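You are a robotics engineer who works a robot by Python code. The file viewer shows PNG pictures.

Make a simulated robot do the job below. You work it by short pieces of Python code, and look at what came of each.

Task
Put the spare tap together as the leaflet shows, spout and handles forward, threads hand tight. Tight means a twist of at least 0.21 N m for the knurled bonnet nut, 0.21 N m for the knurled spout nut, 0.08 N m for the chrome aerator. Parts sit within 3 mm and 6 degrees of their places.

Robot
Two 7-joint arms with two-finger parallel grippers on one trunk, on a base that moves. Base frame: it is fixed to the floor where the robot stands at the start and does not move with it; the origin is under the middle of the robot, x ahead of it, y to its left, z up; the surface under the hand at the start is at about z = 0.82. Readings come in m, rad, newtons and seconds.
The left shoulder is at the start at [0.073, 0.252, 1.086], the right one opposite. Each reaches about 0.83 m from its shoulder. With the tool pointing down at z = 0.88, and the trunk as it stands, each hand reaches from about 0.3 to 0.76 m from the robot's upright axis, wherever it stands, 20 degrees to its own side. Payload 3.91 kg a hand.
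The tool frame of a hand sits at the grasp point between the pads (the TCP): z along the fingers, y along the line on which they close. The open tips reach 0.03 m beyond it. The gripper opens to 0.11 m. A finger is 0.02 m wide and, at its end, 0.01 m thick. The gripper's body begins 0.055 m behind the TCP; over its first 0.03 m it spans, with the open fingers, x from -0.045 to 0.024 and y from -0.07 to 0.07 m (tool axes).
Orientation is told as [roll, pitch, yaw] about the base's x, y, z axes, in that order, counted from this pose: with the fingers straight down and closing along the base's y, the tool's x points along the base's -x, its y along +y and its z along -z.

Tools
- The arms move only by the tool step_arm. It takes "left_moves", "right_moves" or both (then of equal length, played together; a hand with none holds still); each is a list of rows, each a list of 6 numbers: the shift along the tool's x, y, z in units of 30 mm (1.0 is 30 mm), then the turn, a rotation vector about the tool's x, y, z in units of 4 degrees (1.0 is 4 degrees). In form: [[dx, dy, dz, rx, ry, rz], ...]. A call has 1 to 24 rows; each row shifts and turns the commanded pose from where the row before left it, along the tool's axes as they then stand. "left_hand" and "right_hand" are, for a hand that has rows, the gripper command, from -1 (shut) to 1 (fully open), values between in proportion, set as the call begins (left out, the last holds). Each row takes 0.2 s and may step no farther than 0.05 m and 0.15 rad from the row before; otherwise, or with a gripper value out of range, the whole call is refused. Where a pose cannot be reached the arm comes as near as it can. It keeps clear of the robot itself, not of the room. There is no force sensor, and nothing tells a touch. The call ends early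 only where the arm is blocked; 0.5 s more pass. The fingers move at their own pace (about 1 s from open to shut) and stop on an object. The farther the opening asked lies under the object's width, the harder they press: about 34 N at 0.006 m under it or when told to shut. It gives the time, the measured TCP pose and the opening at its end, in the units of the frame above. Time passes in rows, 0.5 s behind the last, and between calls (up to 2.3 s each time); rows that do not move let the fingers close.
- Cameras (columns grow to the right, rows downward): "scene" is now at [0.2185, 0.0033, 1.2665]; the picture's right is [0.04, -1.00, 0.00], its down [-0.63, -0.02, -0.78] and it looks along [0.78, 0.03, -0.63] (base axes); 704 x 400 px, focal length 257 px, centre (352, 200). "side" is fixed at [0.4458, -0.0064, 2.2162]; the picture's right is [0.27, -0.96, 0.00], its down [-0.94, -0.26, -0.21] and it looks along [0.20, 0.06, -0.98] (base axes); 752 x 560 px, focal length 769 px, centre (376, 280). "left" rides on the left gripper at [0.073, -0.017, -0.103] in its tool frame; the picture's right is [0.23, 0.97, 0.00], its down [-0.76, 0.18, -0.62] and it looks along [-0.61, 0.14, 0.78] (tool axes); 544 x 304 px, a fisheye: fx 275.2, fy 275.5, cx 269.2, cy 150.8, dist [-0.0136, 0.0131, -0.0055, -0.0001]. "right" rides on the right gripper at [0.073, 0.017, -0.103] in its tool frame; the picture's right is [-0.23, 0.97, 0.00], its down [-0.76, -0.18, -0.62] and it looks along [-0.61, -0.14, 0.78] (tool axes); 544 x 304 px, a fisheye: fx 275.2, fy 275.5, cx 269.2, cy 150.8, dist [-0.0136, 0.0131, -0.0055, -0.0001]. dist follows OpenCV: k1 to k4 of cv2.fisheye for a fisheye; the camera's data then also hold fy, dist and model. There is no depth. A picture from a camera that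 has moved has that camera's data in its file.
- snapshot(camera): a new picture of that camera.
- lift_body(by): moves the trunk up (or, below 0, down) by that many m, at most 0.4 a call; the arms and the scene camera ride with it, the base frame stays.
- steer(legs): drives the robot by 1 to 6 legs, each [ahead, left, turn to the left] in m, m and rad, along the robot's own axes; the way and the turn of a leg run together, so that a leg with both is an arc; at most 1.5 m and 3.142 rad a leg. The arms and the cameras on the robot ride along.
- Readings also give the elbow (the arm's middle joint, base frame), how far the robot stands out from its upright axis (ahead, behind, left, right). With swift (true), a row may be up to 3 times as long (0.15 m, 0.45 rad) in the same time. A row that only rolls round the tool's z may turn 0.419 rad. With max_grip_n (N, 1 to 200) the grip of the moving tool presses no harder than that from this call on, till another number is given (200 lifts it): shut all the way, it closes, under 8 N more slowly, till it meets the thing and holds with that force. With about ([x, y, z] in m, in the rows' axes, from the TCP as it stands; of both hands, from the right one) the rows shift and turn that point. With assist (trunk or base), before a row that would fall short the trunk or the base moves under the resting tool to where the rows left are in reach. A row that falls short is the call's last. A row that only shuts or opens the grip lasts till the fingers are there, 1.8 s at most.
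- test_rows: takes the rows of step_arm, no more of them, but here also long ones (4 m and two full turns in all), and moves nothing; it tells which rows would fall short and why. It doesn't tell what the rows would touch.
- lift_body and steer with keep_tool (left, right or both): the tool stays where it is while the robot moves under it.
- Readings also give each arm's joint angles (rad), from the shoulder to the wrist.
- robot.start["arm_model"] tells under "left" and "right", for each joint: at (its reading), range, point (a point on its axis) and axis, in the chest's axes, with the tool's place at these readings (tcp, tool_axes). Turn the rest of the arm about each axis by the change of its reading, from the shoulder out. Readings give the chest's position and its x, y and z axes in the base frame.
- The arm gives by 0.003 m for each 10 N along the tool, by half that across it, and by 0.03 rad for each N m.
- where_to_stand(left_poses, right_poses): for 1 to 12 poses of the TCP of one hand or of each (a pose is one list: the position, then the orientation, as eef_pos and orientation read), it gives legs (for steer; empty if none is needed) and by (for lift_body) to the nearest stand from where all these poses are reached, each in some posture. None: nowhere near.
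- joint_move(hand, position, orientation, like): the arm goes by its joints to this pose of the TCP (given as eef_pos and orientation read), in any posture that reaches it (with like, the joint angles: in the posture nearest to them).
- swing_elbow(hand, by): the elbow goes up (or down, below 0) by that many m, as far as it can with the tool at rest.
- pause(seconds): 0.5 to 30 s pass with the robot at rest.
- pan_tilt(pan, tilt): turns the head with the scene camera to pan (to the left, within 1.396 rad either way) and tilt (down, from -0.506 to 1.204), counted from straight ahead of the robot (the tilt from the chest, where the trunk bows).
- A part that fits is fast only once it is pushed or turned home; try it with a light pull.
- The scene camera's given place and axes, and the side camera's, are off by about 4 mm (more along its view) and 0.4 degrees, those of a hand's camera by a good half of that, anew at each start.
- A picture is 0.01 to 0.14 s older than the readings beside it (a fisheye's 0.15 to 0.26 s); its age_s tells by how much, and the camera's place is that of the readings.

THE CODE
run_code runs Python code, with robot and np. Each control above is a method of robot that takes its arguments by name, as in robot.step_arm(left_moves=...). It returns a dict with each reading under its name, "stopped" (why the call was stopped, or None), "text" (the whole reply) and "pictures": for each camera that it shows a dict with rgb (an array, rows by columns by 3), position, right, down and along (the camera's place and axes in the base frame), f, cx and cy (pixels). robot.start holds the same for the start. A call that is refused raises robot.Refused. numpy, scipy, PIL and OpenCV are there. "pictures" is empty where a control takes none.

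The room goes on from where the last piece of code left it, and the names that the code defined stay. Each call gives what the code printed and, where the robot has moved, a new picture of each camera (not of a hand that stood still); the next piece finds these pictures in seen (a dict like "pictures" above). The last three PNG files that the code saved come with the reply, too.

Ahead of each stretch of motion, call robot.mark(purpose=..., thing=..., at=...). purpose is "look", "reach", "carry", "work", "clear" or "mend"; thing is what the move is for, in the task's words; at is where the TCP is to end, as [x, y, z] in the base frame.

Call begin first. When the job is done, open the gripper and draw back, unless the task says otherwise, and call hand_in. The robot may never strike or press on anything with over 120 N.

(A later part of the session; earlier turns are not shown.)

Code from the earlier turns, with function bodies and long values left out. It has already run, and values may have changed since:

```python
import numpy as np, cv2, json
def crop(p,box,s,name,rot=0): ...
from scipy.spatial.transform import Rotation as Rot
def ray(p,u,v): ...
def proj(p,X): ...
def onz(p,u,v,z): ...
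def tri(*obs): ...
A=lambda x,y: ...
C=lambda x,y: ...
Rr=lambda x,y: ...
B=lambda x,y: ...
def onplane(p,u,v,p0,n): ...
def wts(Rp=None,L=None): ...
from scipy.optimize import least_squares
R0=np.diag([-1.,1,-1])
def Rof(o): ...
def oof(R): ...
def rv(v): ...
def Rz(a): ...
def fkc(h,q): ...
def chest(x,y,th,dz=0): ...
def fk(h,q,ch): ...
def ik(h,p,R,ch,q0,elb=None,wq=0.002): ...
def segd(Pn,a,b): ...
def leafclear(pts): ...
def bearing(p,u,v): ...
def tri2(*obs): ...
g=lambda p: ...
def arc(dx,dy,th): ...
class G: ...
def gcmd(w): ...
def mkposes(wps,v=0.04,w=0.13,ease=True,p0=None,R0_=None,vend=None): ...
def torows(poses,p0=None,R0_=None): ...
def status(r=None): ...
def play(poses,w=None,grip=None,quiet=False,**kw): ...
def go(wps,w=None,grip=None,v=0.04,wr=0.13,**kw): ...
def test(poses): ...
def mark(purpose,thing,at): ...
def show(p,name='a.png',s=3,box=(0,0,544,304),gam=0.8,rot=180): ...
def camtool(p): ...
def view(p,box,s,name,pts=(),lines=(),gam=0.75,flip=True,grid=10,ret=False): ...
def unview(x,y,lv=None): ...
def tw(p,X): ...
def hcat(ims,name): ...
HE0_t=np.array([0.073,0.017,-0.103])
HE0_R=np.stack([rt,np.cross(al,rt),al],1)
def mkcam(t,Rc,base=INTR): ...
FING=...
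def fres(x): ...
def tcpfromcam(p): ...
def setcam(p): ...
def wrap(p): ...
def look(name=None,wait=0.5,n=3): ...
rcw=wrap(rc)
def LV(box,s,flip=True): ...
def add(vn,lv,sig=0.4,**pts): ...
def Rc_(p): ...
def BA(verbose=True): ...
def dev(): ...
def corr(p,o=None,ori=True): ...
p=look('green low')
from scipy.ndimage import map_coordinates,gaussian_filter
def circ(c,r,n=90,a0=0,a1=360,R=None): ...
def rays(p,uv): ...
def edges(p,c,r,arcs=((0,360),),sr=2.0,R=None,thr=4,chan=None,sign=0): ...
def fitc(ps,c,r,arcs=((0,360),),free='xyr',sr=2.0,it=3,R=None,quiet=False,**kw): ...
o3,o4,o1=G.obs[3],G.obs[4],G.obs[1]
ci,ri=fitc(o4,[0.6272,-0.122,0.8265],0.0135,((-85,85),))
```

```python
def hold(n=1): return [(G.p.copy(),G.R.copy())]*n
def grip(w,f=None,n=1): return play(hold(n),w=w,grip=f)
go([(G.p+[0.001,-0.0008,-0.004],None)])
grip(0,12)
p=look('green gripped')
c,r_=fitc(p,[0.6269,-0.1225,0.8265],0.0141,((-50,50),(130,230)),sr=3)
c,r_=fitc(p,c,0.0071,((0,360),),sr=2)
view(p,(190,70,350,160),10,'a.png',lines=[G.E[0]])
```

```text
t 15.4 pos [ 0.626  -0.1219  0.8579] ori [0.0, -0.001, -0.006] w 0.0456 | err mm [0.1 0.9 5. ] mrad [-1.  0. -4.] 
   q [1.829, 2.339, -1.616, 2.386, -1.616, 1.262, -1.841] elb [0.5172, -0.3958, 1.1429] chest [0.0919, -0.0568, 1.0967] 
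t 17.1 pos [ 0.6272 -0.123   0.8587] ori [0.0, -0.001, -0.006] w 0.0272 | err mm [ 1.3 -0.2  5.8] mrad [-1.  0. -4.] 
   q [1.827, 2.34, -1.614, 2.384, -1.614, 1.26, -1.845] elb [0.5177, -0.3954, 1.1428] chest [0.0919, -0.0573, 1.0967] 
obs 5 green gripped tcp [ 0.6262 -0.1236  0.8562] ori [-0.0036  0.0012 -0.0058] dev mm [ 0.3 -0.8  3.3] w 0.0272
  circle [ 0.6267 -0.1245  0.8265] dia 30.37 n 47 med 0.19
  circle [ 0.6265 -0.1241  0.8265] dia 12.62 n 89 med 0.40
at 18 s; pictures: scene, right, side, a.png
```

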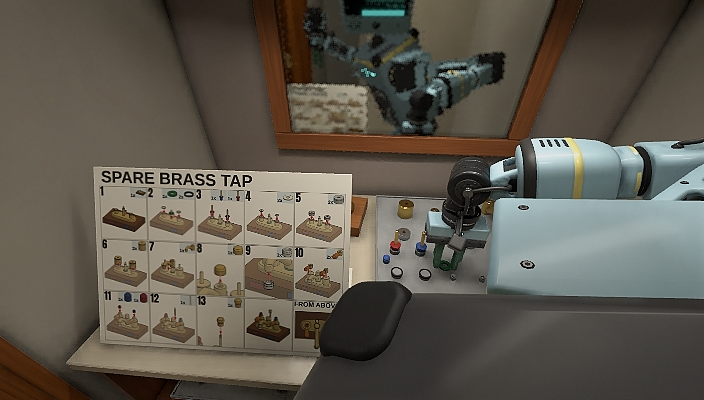

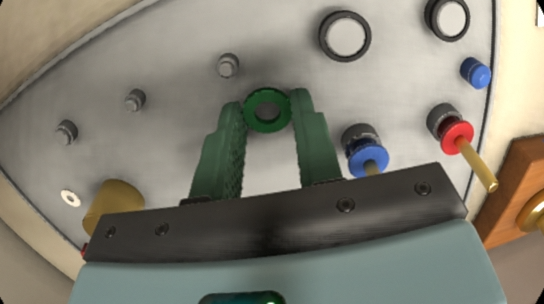

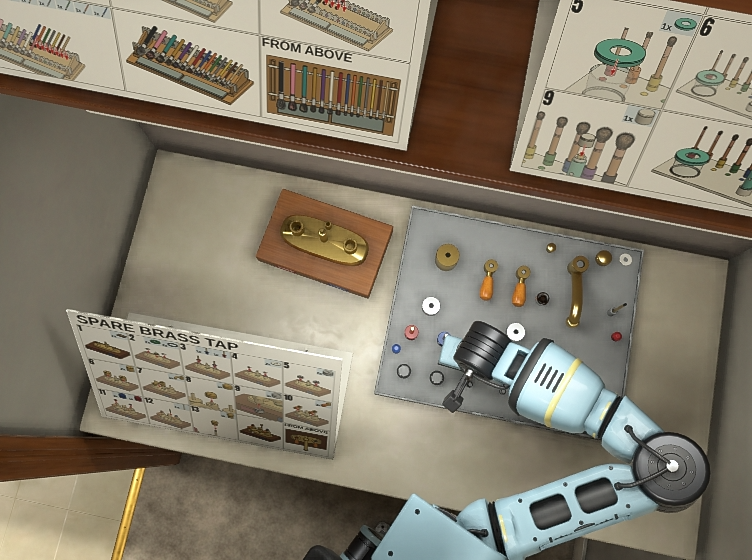

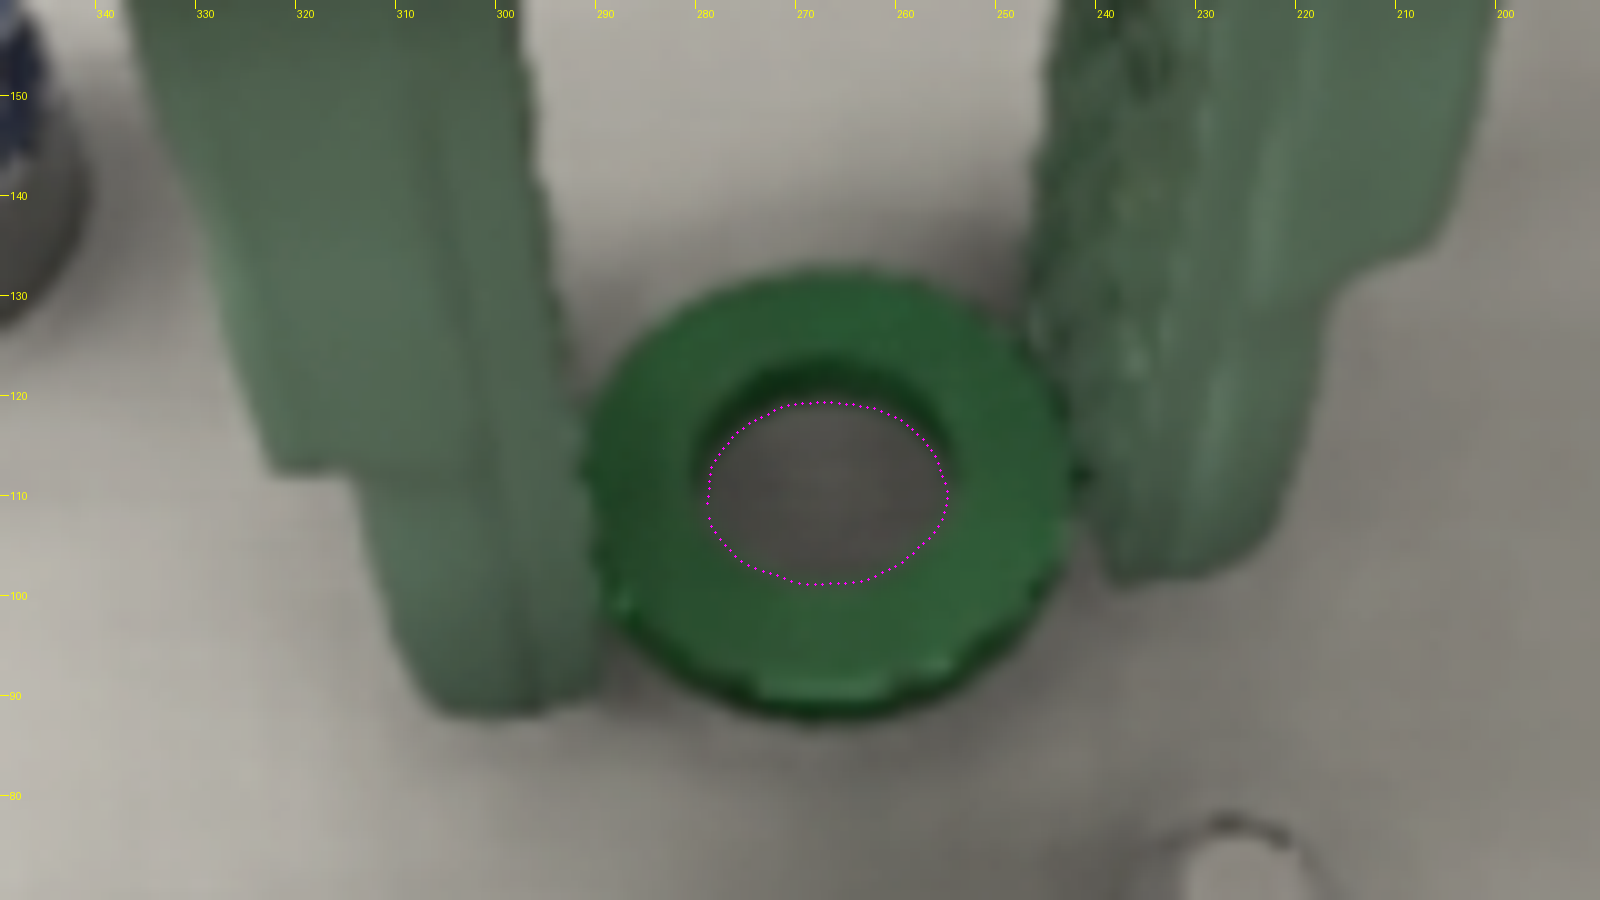

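```python
mark('carry','green O-ring',[0.775,0.187,0.905])
go([([0.627,-0.122,0.885],[0,0,0]),([0.65,-0.07,0.965],None),([0.735,0.13,0.985],[0,0,0])])
p=look('green en route')
view(p,(190,20,520,190),5,'a.png',pts=[tuple(proj(p,G.X[k])) for k in G.X])
```

```text
t 20.2 pos [0.735  0.1303 0.9861] ori [-0.002, 0.004, -0.005] w 0.0272 | err mm [0.  0.3 1.1] mrad [-2.  4. -5.] 
   q [1.676, 1.417, -0.82, 1.644, -1.609, 1.904, -1.695] elb [0.6703, -0.1541, 1.0732] chest [0.0922, -0.0562, 1.0998] 
obs 6 green en route tcp [0.7348 0.1291 0.9847] ori [-0.0002  0.0004 -0.0044] dev mm [-0.2 -0.9 -0.3] w 0.0272
at 21 s; pictures: scene, right, side, a.png
```

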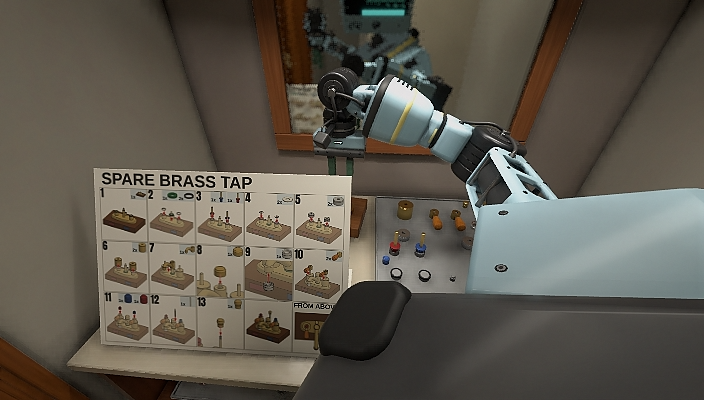

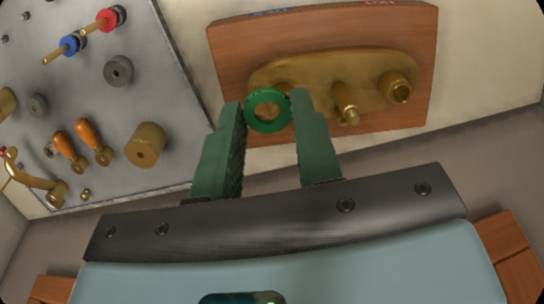

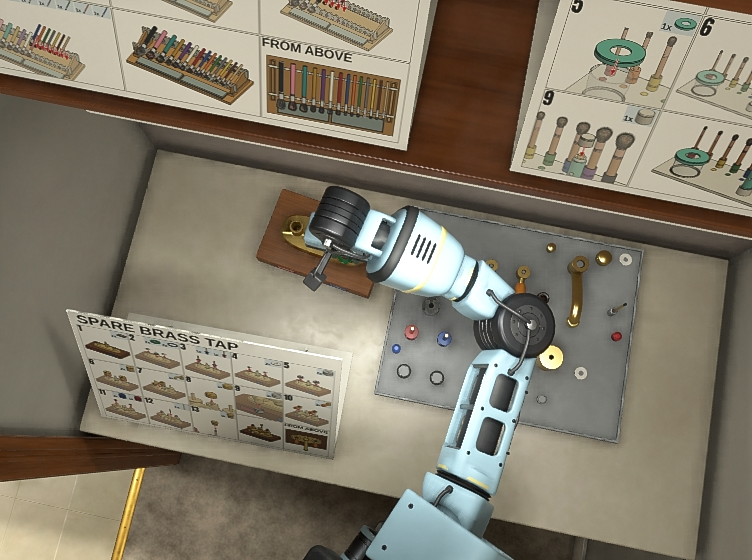

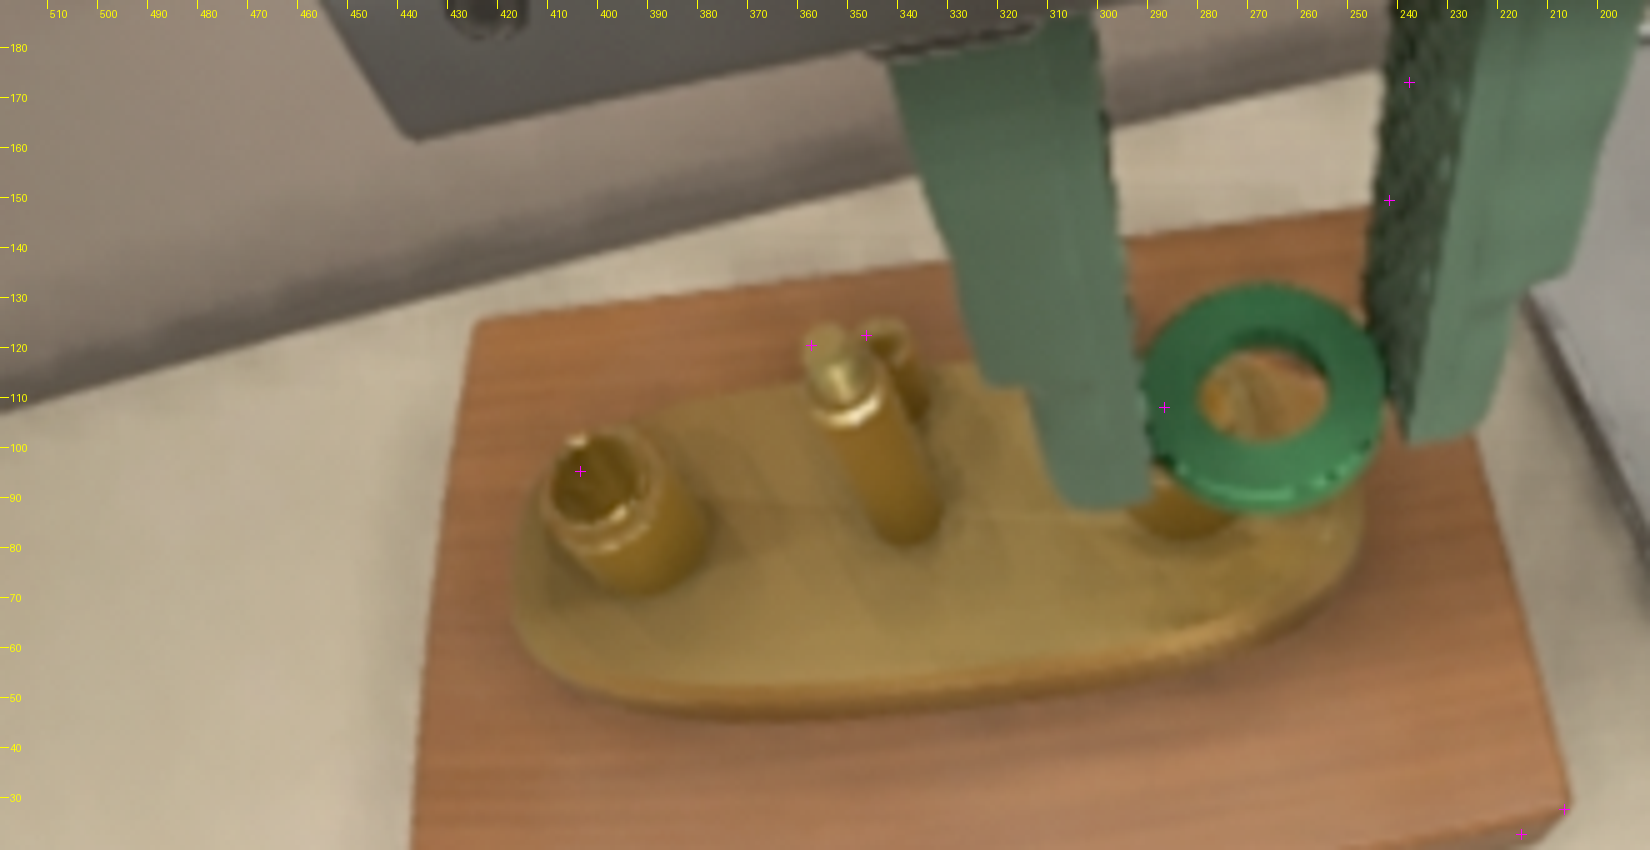

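```python
o6=G.obs[6]
view(o6,(0,0,230,225),6,'a.png',pts=[tuple(proj(o6,G.X[k])) for k in G.X],gam=0.65)
view(o6,(320,0,450,135),11,'b.png',gam=0.65)
```

```text
at 21 s; pictures: a.png, b.png
```

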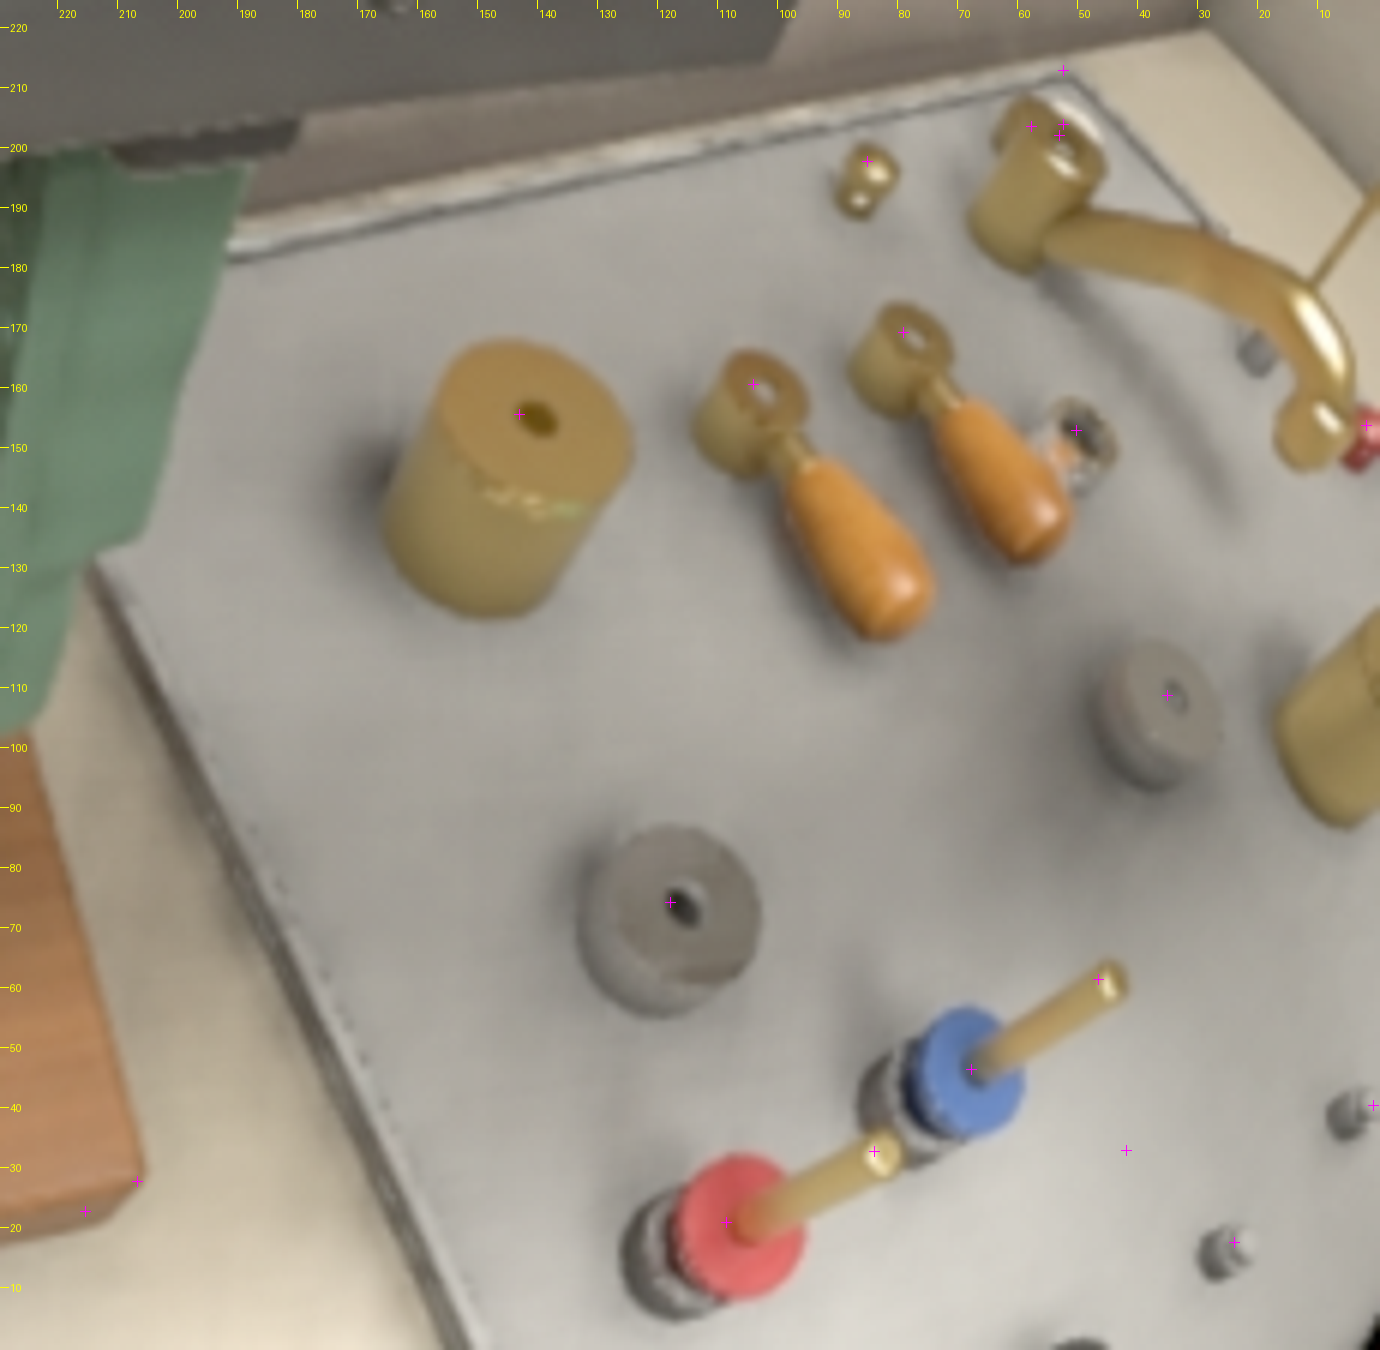

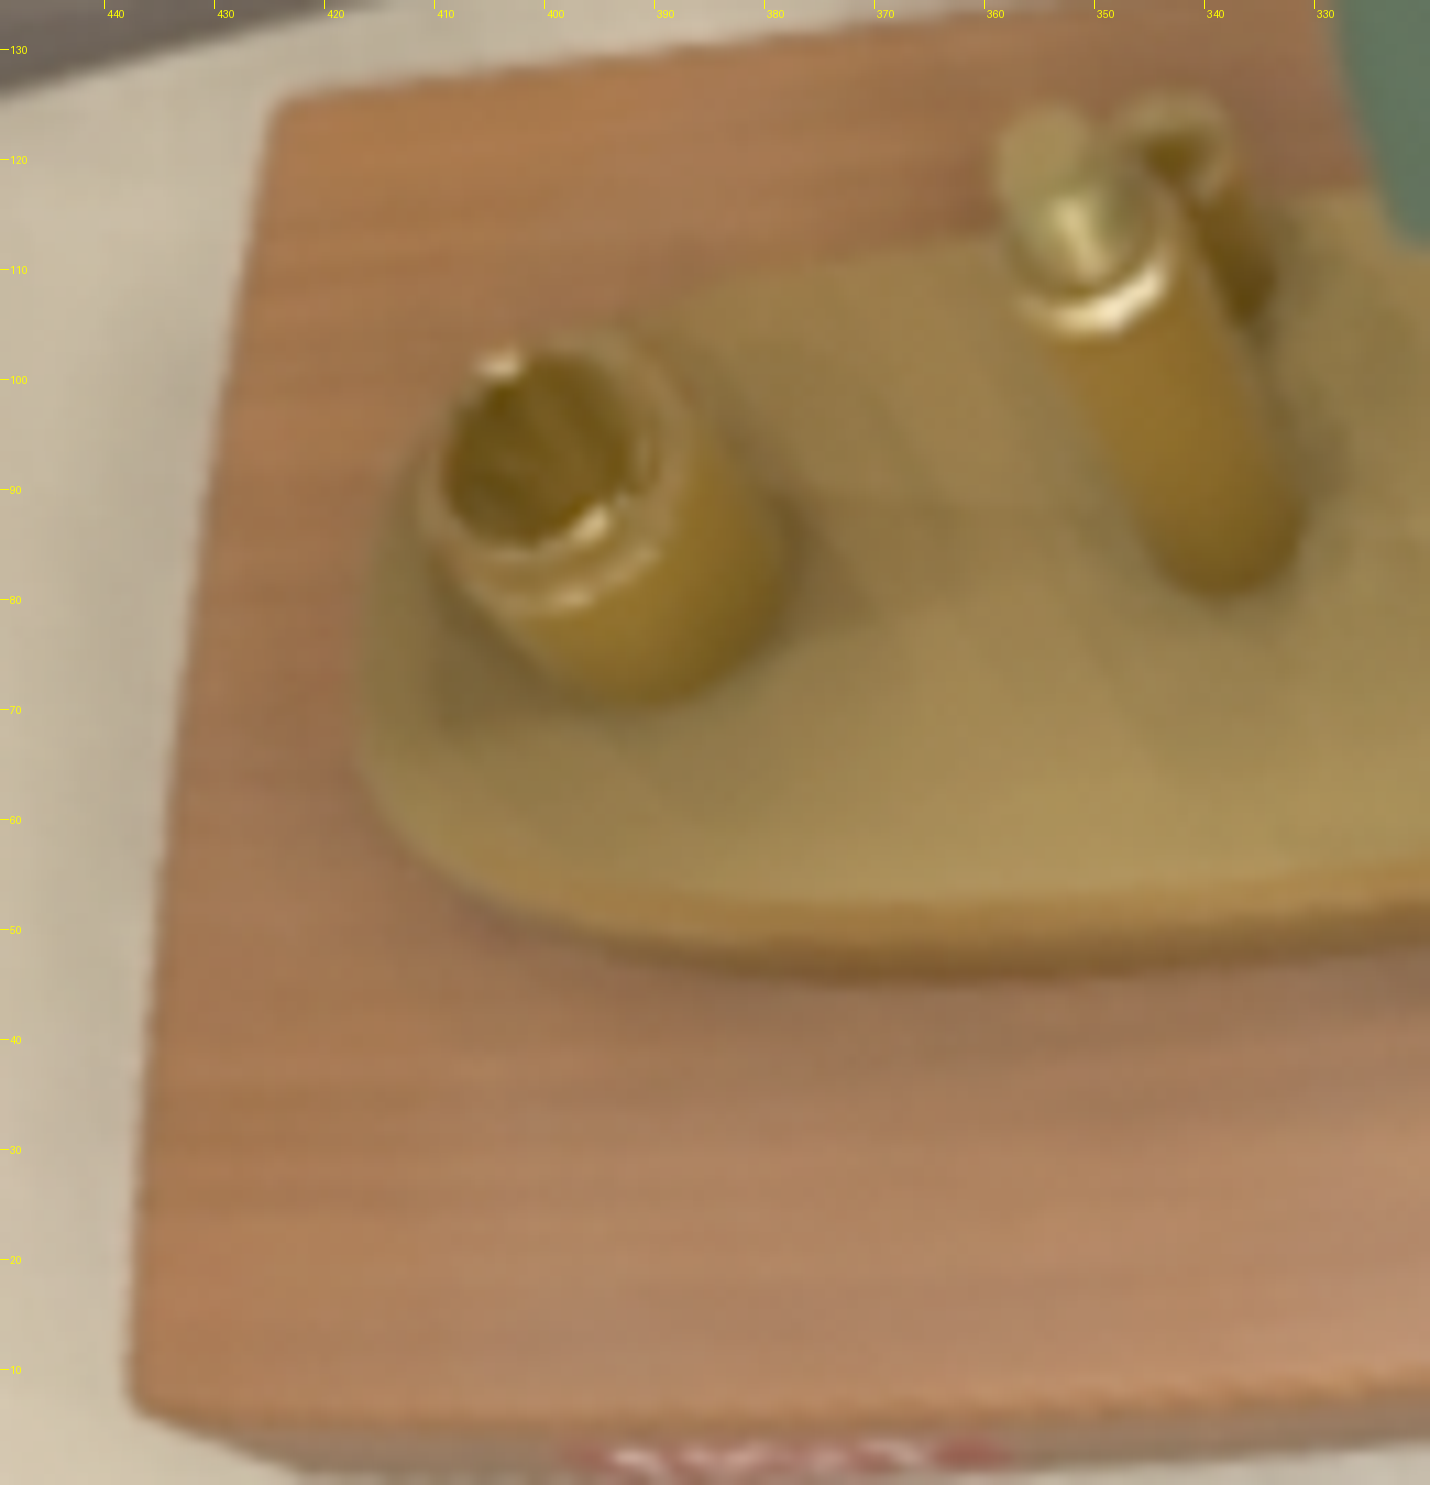

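```python
G.views.update(o4=o4,o6=o6)
G.M=[m for m in G.M if not (m[1] in('redfl','bluefl','blockNRb') or (m[0]=='side' and m[1]=='blockNR'))]
add('o4',LV((0,0,280,215),5.5),wash1=(1162,99),s1=(311,798),s2=(826,606),s3=(1203,430))
add('o4',None,green=tuple(proj(o4,ci)))
add('o4',LV((280,0,544,200),6),redstem=(325,72),bluecap=(372,709),blk2=(1208,970),blk1=(574,1071),blockNR=(90,220))
add('o6',LV((0,0,230,225),6),cov1=(536,419),nut1=(683,903),nut2=(1175,697),h1=(764,390),h2=(913,337),sphub=(1064,146),bluestem=(1111,981),redstem=(882,1155),blockNR=(147,1175),aer=(1085,432),trayFR=(1066,74))
add('o6',LV((320,0,450,135),11),post=(1043,158),rodsock=(1172,150),hot=(541,450),blockFL=(275,100),blockNL=(127,1408))
add('side',LV((250,180,400,305),9,False),0.6,blockFL=(298,80),blockNL=(55,685),blockNR=(1082,1035))
FING+= [(0.0272,1,1,289.7,90.2),(0.0272,-1,1,238.3,100.8)]
G.zc={'green':(0.8302,0.0003)}
from scipy.sparse import lil_matrix
def BA(verbose=True,only=None):
    names=sorted({m[1] for m in G.M if sum(x[1]==m[1] for x in G.M)>=2})
    M=[m for m in G.M if m[1] in names]
    X0={n:G.X[n] if n in G.X else tri(*[(G.views[m[0]],m[2],m[3]) for m in M if m[1]==n])[0] for n in names}
    used=sorted({m[0] for m in M});ex=used
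    byv={vn:[m for m in M if m[0]==vn] for vn in used}
    idx={vn:[names.index(m[1]) for m in byv[vn]] for vn in used};UV={vn:np.array([m[2:4] for m in byv[vn]]) for vn in used};SG={vn:np.array([m[4] for m in byv[vn]])[:,None] for vn in used}
    n0=8+6*len(ex)
    def cam(x,vn):
        p=G.views[vn];i=8+6*ex.index(vn)
        if 'Rn' in p:
            Rn=rv(x[i+3:i+6])@p['Rn'];return mkcam(p['t']+x[i:i+3]+Rn@(HE0_t+x[:3]),Rn@HE0_R@rv(x[3:6]))
        return mkcam(p['position']+x[i:i+3],Rc_(p)@rv(x[i+3:i+6]),dict(f=p['f'],cx=p['cx']-0.5,cy=p['cy']-0.5))
    def f(x):
        X=x[n0:].reshape(-1,3);r=[fres(x[:8])]
        for j,vn in enumerate(used):
            r.append(((np.atleast_2d(proj(cam(x,vn),X[idx[vn]]))-UV[vn])/SG[vn]).ravel())
            i=8+6*j;a,b=(0.005,0.007) if vn in('side','scene') else (0.003,0.006) if vn in G.loose else (0.0007,0.002)
            r.append(x[i:i+3]/a);r.append(x[i+3:i+6]/b)
        r.append([(X[names.index(k)][2]-z)/sg for k,(z,sg) in G.zc.items() if k in names])
        return np.concatenate(r)
    x0=np.concatenate([G.dt,G.dr,[0.0094,0.0004],np.zeros(6*len(ex)),np.array([X0[n] for n in names]).ravel()])
    s=least_squares(f,x0,loss='soft_l1',f_scale=2,x_scale=0.001,max_nfev=15)
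    cov=np.linalg.inv(s.jac.T@s.jac);sg=np.sqrt(np.diag(cov))
    G.dt,G.dr=s.x[:3].copy(),s.x[3:6].copy();G.X.update(zip(names,s.x[n0:].reshape(-1,3)));G.cams={vn:cam(s.x,vn) for vn in used}
    for p in G.obs+[rcw]: setcam(p)
    for vn in used:
        if 'Rn' in G.views[vn]: G.views[vn].update(G.cams[vn])
    print('dt',G.dt*1000,sg[:3]*1000,'dr',G.dr*1000,sg[3:6]*1000,'fing',s.x[6:8],'rms',np.sqrt(np.mean(s.fun**2)))
    if verbose:
        for j,vn in enumerate(ex): print(vn,(s.x[8+6*j:14+6*j]*1000).round(1))
    for i,n in enumerate(names):
        if (only and n in only) or (verbose and not only): print(n,G.X[n],(sg[n0+3*i:n0+3*i+3]*1000).round(1),[(m[0],round(float(np.linalg.norm(proj(G.cams[m[0]],G.X[n])-m[2:4])),1)) for m in M if m[1]==n and np.linalg.norm(proj(G.cams[m[0]],G.X[n])-m[2:4])>0.9])
BA()
```

```text
dt [ 3.6446  1.6073 -2.4271] [0.4675 0.3001 0.6399] dr [-4.8188  1.7924  1.0228] [1.9925 1.7022 1.4052] fing [0.0095 0.0008] rms 0.5204410177677911
o0 [ 0.3 -0.3 -0.3  0.3  0.5 -1. ]
o1 [-0.4 -0.1 -0.  -0.1 -2.7  1.2]
o3 [-0.7 -0.3 -0.2  0.2 -0.1 -0.2]
o4 [ 0.3  0.1 -0.2 -1.6 -0.   0.3]
o6 [-0.2  0.2  0.4 -0.3 -0.4  0.5]
rc [ 0.2  0.3  0.3  1.6 -1.1  0. ]
scene [ 1.1 -1.2  3.  -1.5  0.4 -3.1]
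side [ 1.6  0.4  3.3 -0.3 -2.5 -1.2]
aer [ 0.7799 -0.2267  0.8391] [1.1 1.1 1.5] []
blk1 [ 0.5859 -0.0164  0.8354] [0.7 0.8 1.4] []
blk2 [ 0.5891 -0.0765  0.8365] [0.7 0.5 1.9] []
blockFL [0.851  0.2891 0.8506] [2.1 1.6 2.8] []
blockFR [0.835  0.0721 0.8514] [1.6 0.9 2. ] []
blockNL [0.7133 0.299  0.8505] [1.3 2.1 3.6] []
blockNR [0.6977 0.081  0.8503] [0.7 0.6 0.9] [('o6', 0.9), ('side', 2.1)]
bluecap [0.6208 0.0073 0.8423] [0.7 0.6 1. ] []
bluestem [ 0.6591 -0.0713  0.8899] [0.7 0.5 0.9] []
cold [0.771  0.1337 0.8924] [1.3 0.9 1.5] []
cov1 [ 0.8057 -0.0391  0.8652] [1.1 0.8 1.3] []
cov2 [ 0.6745 -0.2601  0.8651] [0.9 0.9 1.1] []
green [ 0.6249 -0.122   0.8302] [0.5 0.5 0.3] []
h1 [ 0.8129 -0.121   0.8448] [1.1 0.9 1.4] []
h2 [ 0.8173 -0.1804  0.8448] [1.1 1.  1.4] []
hot [0.7763 0.2352 0.8951] [1.4 1.  2.1] []
knob [ 0.8768 -0.2202  0.8424] [1.8 1.3 3.1] []
nut1 [ 0.7128 -0.0334  0.8405] [0.8 0.6 1. ] []
nut2 [ 0.7067 -0.1932  0.8409] [0.9 0.8 1.2] []
post [0.7737 0.1853 0.9254] [1.2 0.7 1.4] [('side', 1.3)]
redcap [ 0.7482 -0.3712  0.8382] [1.5 1.5 3. ] []
redstem [ 0.6549 -0.0114  0.8903] [0.6 0.5 0.8] []
rodsock [0.7973 0.1825 0.8901] [1.2 0.8 1.5] []
rodtop [ 0.79   -0.3543  0.9117] [1.5 1.4 2.6] []
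s1 [ 0.594  -0.1366  0.8336] [0.9 0.7 2.5] []
s2 [ 0.5972 -0.1954  0.8359] [0.7 0.9 1.5] []
s3 [ 0.6026 -0.2657  0.8355] [0.7 1.1 1.3] []
sphub [ 0.8539 -0.274   0.8654] [1.3 1.2 1.6] []
spnut [ 0.8859 -0.319   0.8371] [1.9 1.5 3.3] []
trayFL [0.8892 0.048  0.8279] [1.8 0.9 2.2] []
trayFR [ 0.9214 -0.3898  0.8252] [1.6 1.6 2. ] []
trayNL [0.5343 0.0231 0.8285] [1.2 0.9 3. ] []
trayNR [ 0.5657 -0.4157  0.8262] [1.3 1.6 3. ] []
wash1 [ 0.6671 -0.3253  0.8264] [0.9 1.  1.1] []
wash2 [ 0.8964 -0.3611  0.8246] [2.  1.6 3.4] []
at 21 s; pictures: none, as the robot has not moved
```

```python
def handcam(p):
    # camera in the upright hand frame (x forward, y left, z up; origin TCP)
    q=dict(p);q.update(mkcam(R0@(HE0_t+G.dt),R0@HE0_R@rv(G.dr)));return q
def h2w(p,c):
    # point in upright hand frame -> world, by the picture's (refined) camera
    hc=handcam(p);return p['position']+Rc_(p)@Rc_(hc).T@(np.array(c)-hc['position'])
hc=handcam(o6)
c,r_=fitc(hc,[0.001,0,-0.026],0.0137,((-55,55),),sr=3)
c2,r2=fitc(hc,c,0.007,((110,250),),sr=2,chan=(-1,1,0))
c2,r2=fitc(hc,c-[0,0,0.004],0.007,((-60,60),),sr=2)
c2,r2=fitc(hc,c-[0,0,0.004],0.0137,((130,230),),sr=2)
G.inh=c.copy()
go([corr([0.7736-c[0],0.1848-c[1],0.9255+0.007+0.03],[0,0,0])],v=0.03)
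p=look('green over post')
view(p,(160,20,400,165),6.5,'a.png',pts=[tuple(proj(p,G.X[k])) for k in G.X],gam=0.65)
```

```text
circle [-0.0007 -0.0001 -0.026 ] dia 28.08 n 27 med 0.08
  circle [-0.0003 -0.0001 -0.026 ] dia 14.78 n 35 med 0.06
  circle [-0.0003 -0.0001 -0.03  ] dia 13.97 n 30 med 0.12
  circle [-0.0008 -0.0001 -0.03  ] dia 27.17 n 25 med 0.08
t 21.9 pos [0.7756 0.1858 0.9654] ori [-0.001, 0.001, 0.004] w 0.0272 | err mm [ 1.  -0.1  2.6] mrad [-1.  1. -0.] 
   q [1.801, 1.216, -0.923, 1.333, -1.765, 1.895, -1.848] elb [0.6676, -0.0866, 1.061] chest [0.0911, -0.0563, 1.0982] 
obs 7 green over post tcp [0.7746 0.1847 0.9635] ori [-0.0005  0.0004  0.0026] dev mm [ 0.  -1.1  0.7] w 0.0272
at 22 s; pictures: scene, right, side, a.png
```

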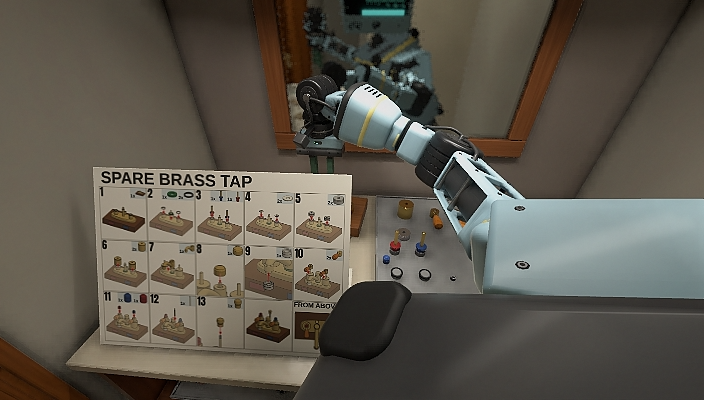

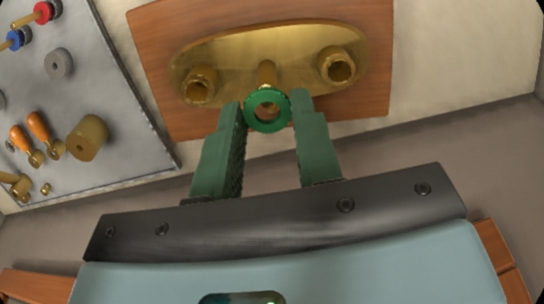

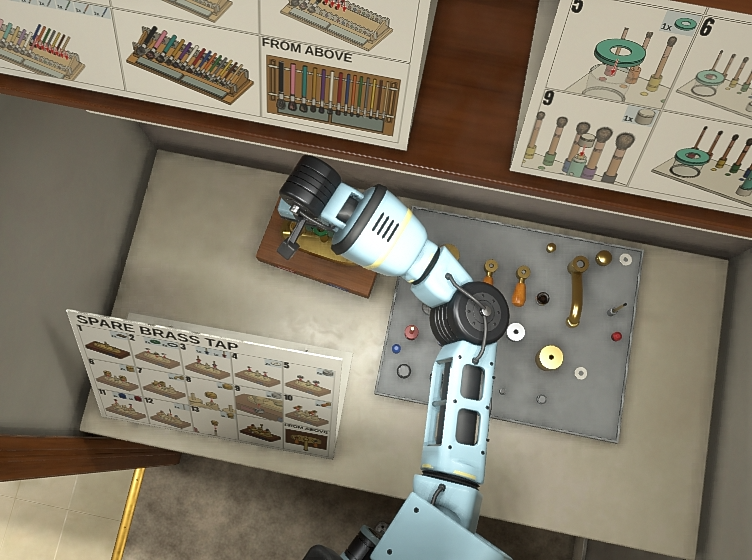

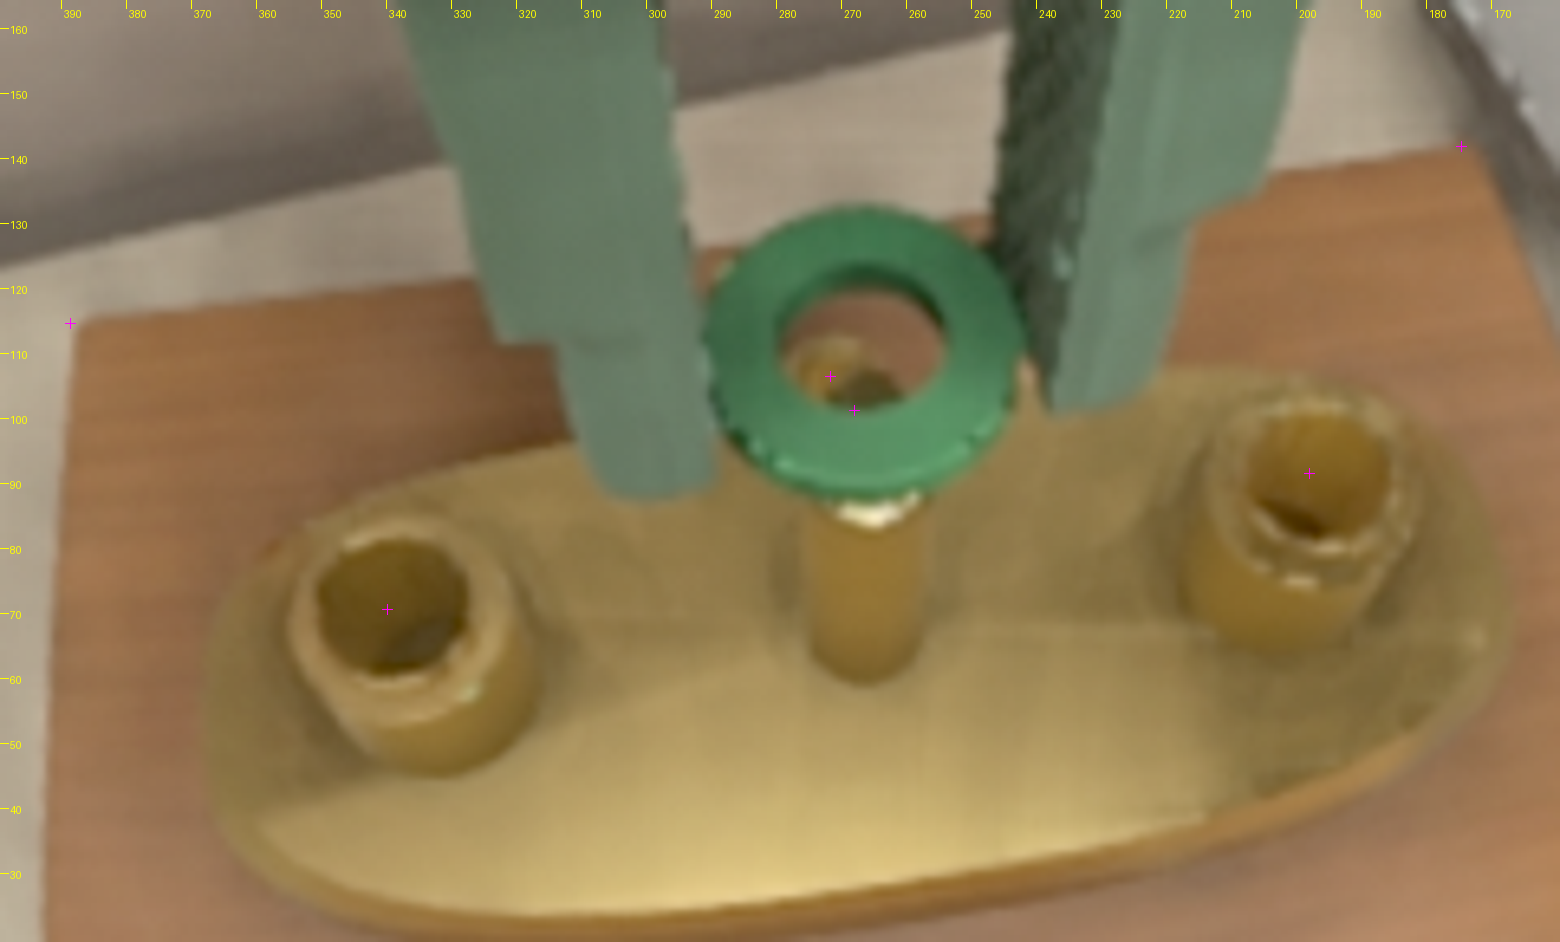

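```python
o7=G.obs[7]
h6,_=fitc(o6,G.X['hot'],0.008);h7,rb=fitc(o7,G.X['hot'],0.008);E1=G.E[0]
c7,_=fitc(o7,G.X['cold'],0.008);E2=G.E[0]
fitc([o6,o7],G.X['hot'],0.008,free='xyzr')
G.views['o7']=o7
G.M=[m for m in G.M if not (m[0]=='o6' and m[1]=='hot') and not(m[0]=='side' and m[1]=='blockNR')]
add('o6',None,0.2,hot=tuple(proj(o6,h6)));add('o7',None,0.2,hot=tuple(proj(o7,h7)),cold=tuple(proj(o7,c7)))
add('o7',LV((160,20,400,165),6.5),blockFL=(77,320),blockFR=(1470,146))
view(o7,(0,0,180,215),6.5,'a.png',pts=[tuple(proj(o7,G.X[k])) for k in G.X],gam=0.65)
view(o7,(175,35,365,115),8.5,'b.png',lines=[E1,E2],gam=0.8)
```

```text
circle [0.7762 0.2355 0.8951] dia 16.53 n 90 med 0.29
  circle [0.7767 0.2346 0.8951] dia 16.62 n 90 med 0.21
  circle [0.7706 0.1325 0.8924] dia 16.56 n 90 med 0.18
  circle [0.7757 0.2344 0.8969] dia 16.27 n 180 med 0.41
at 22 s; pictures: a.png, b.png
```

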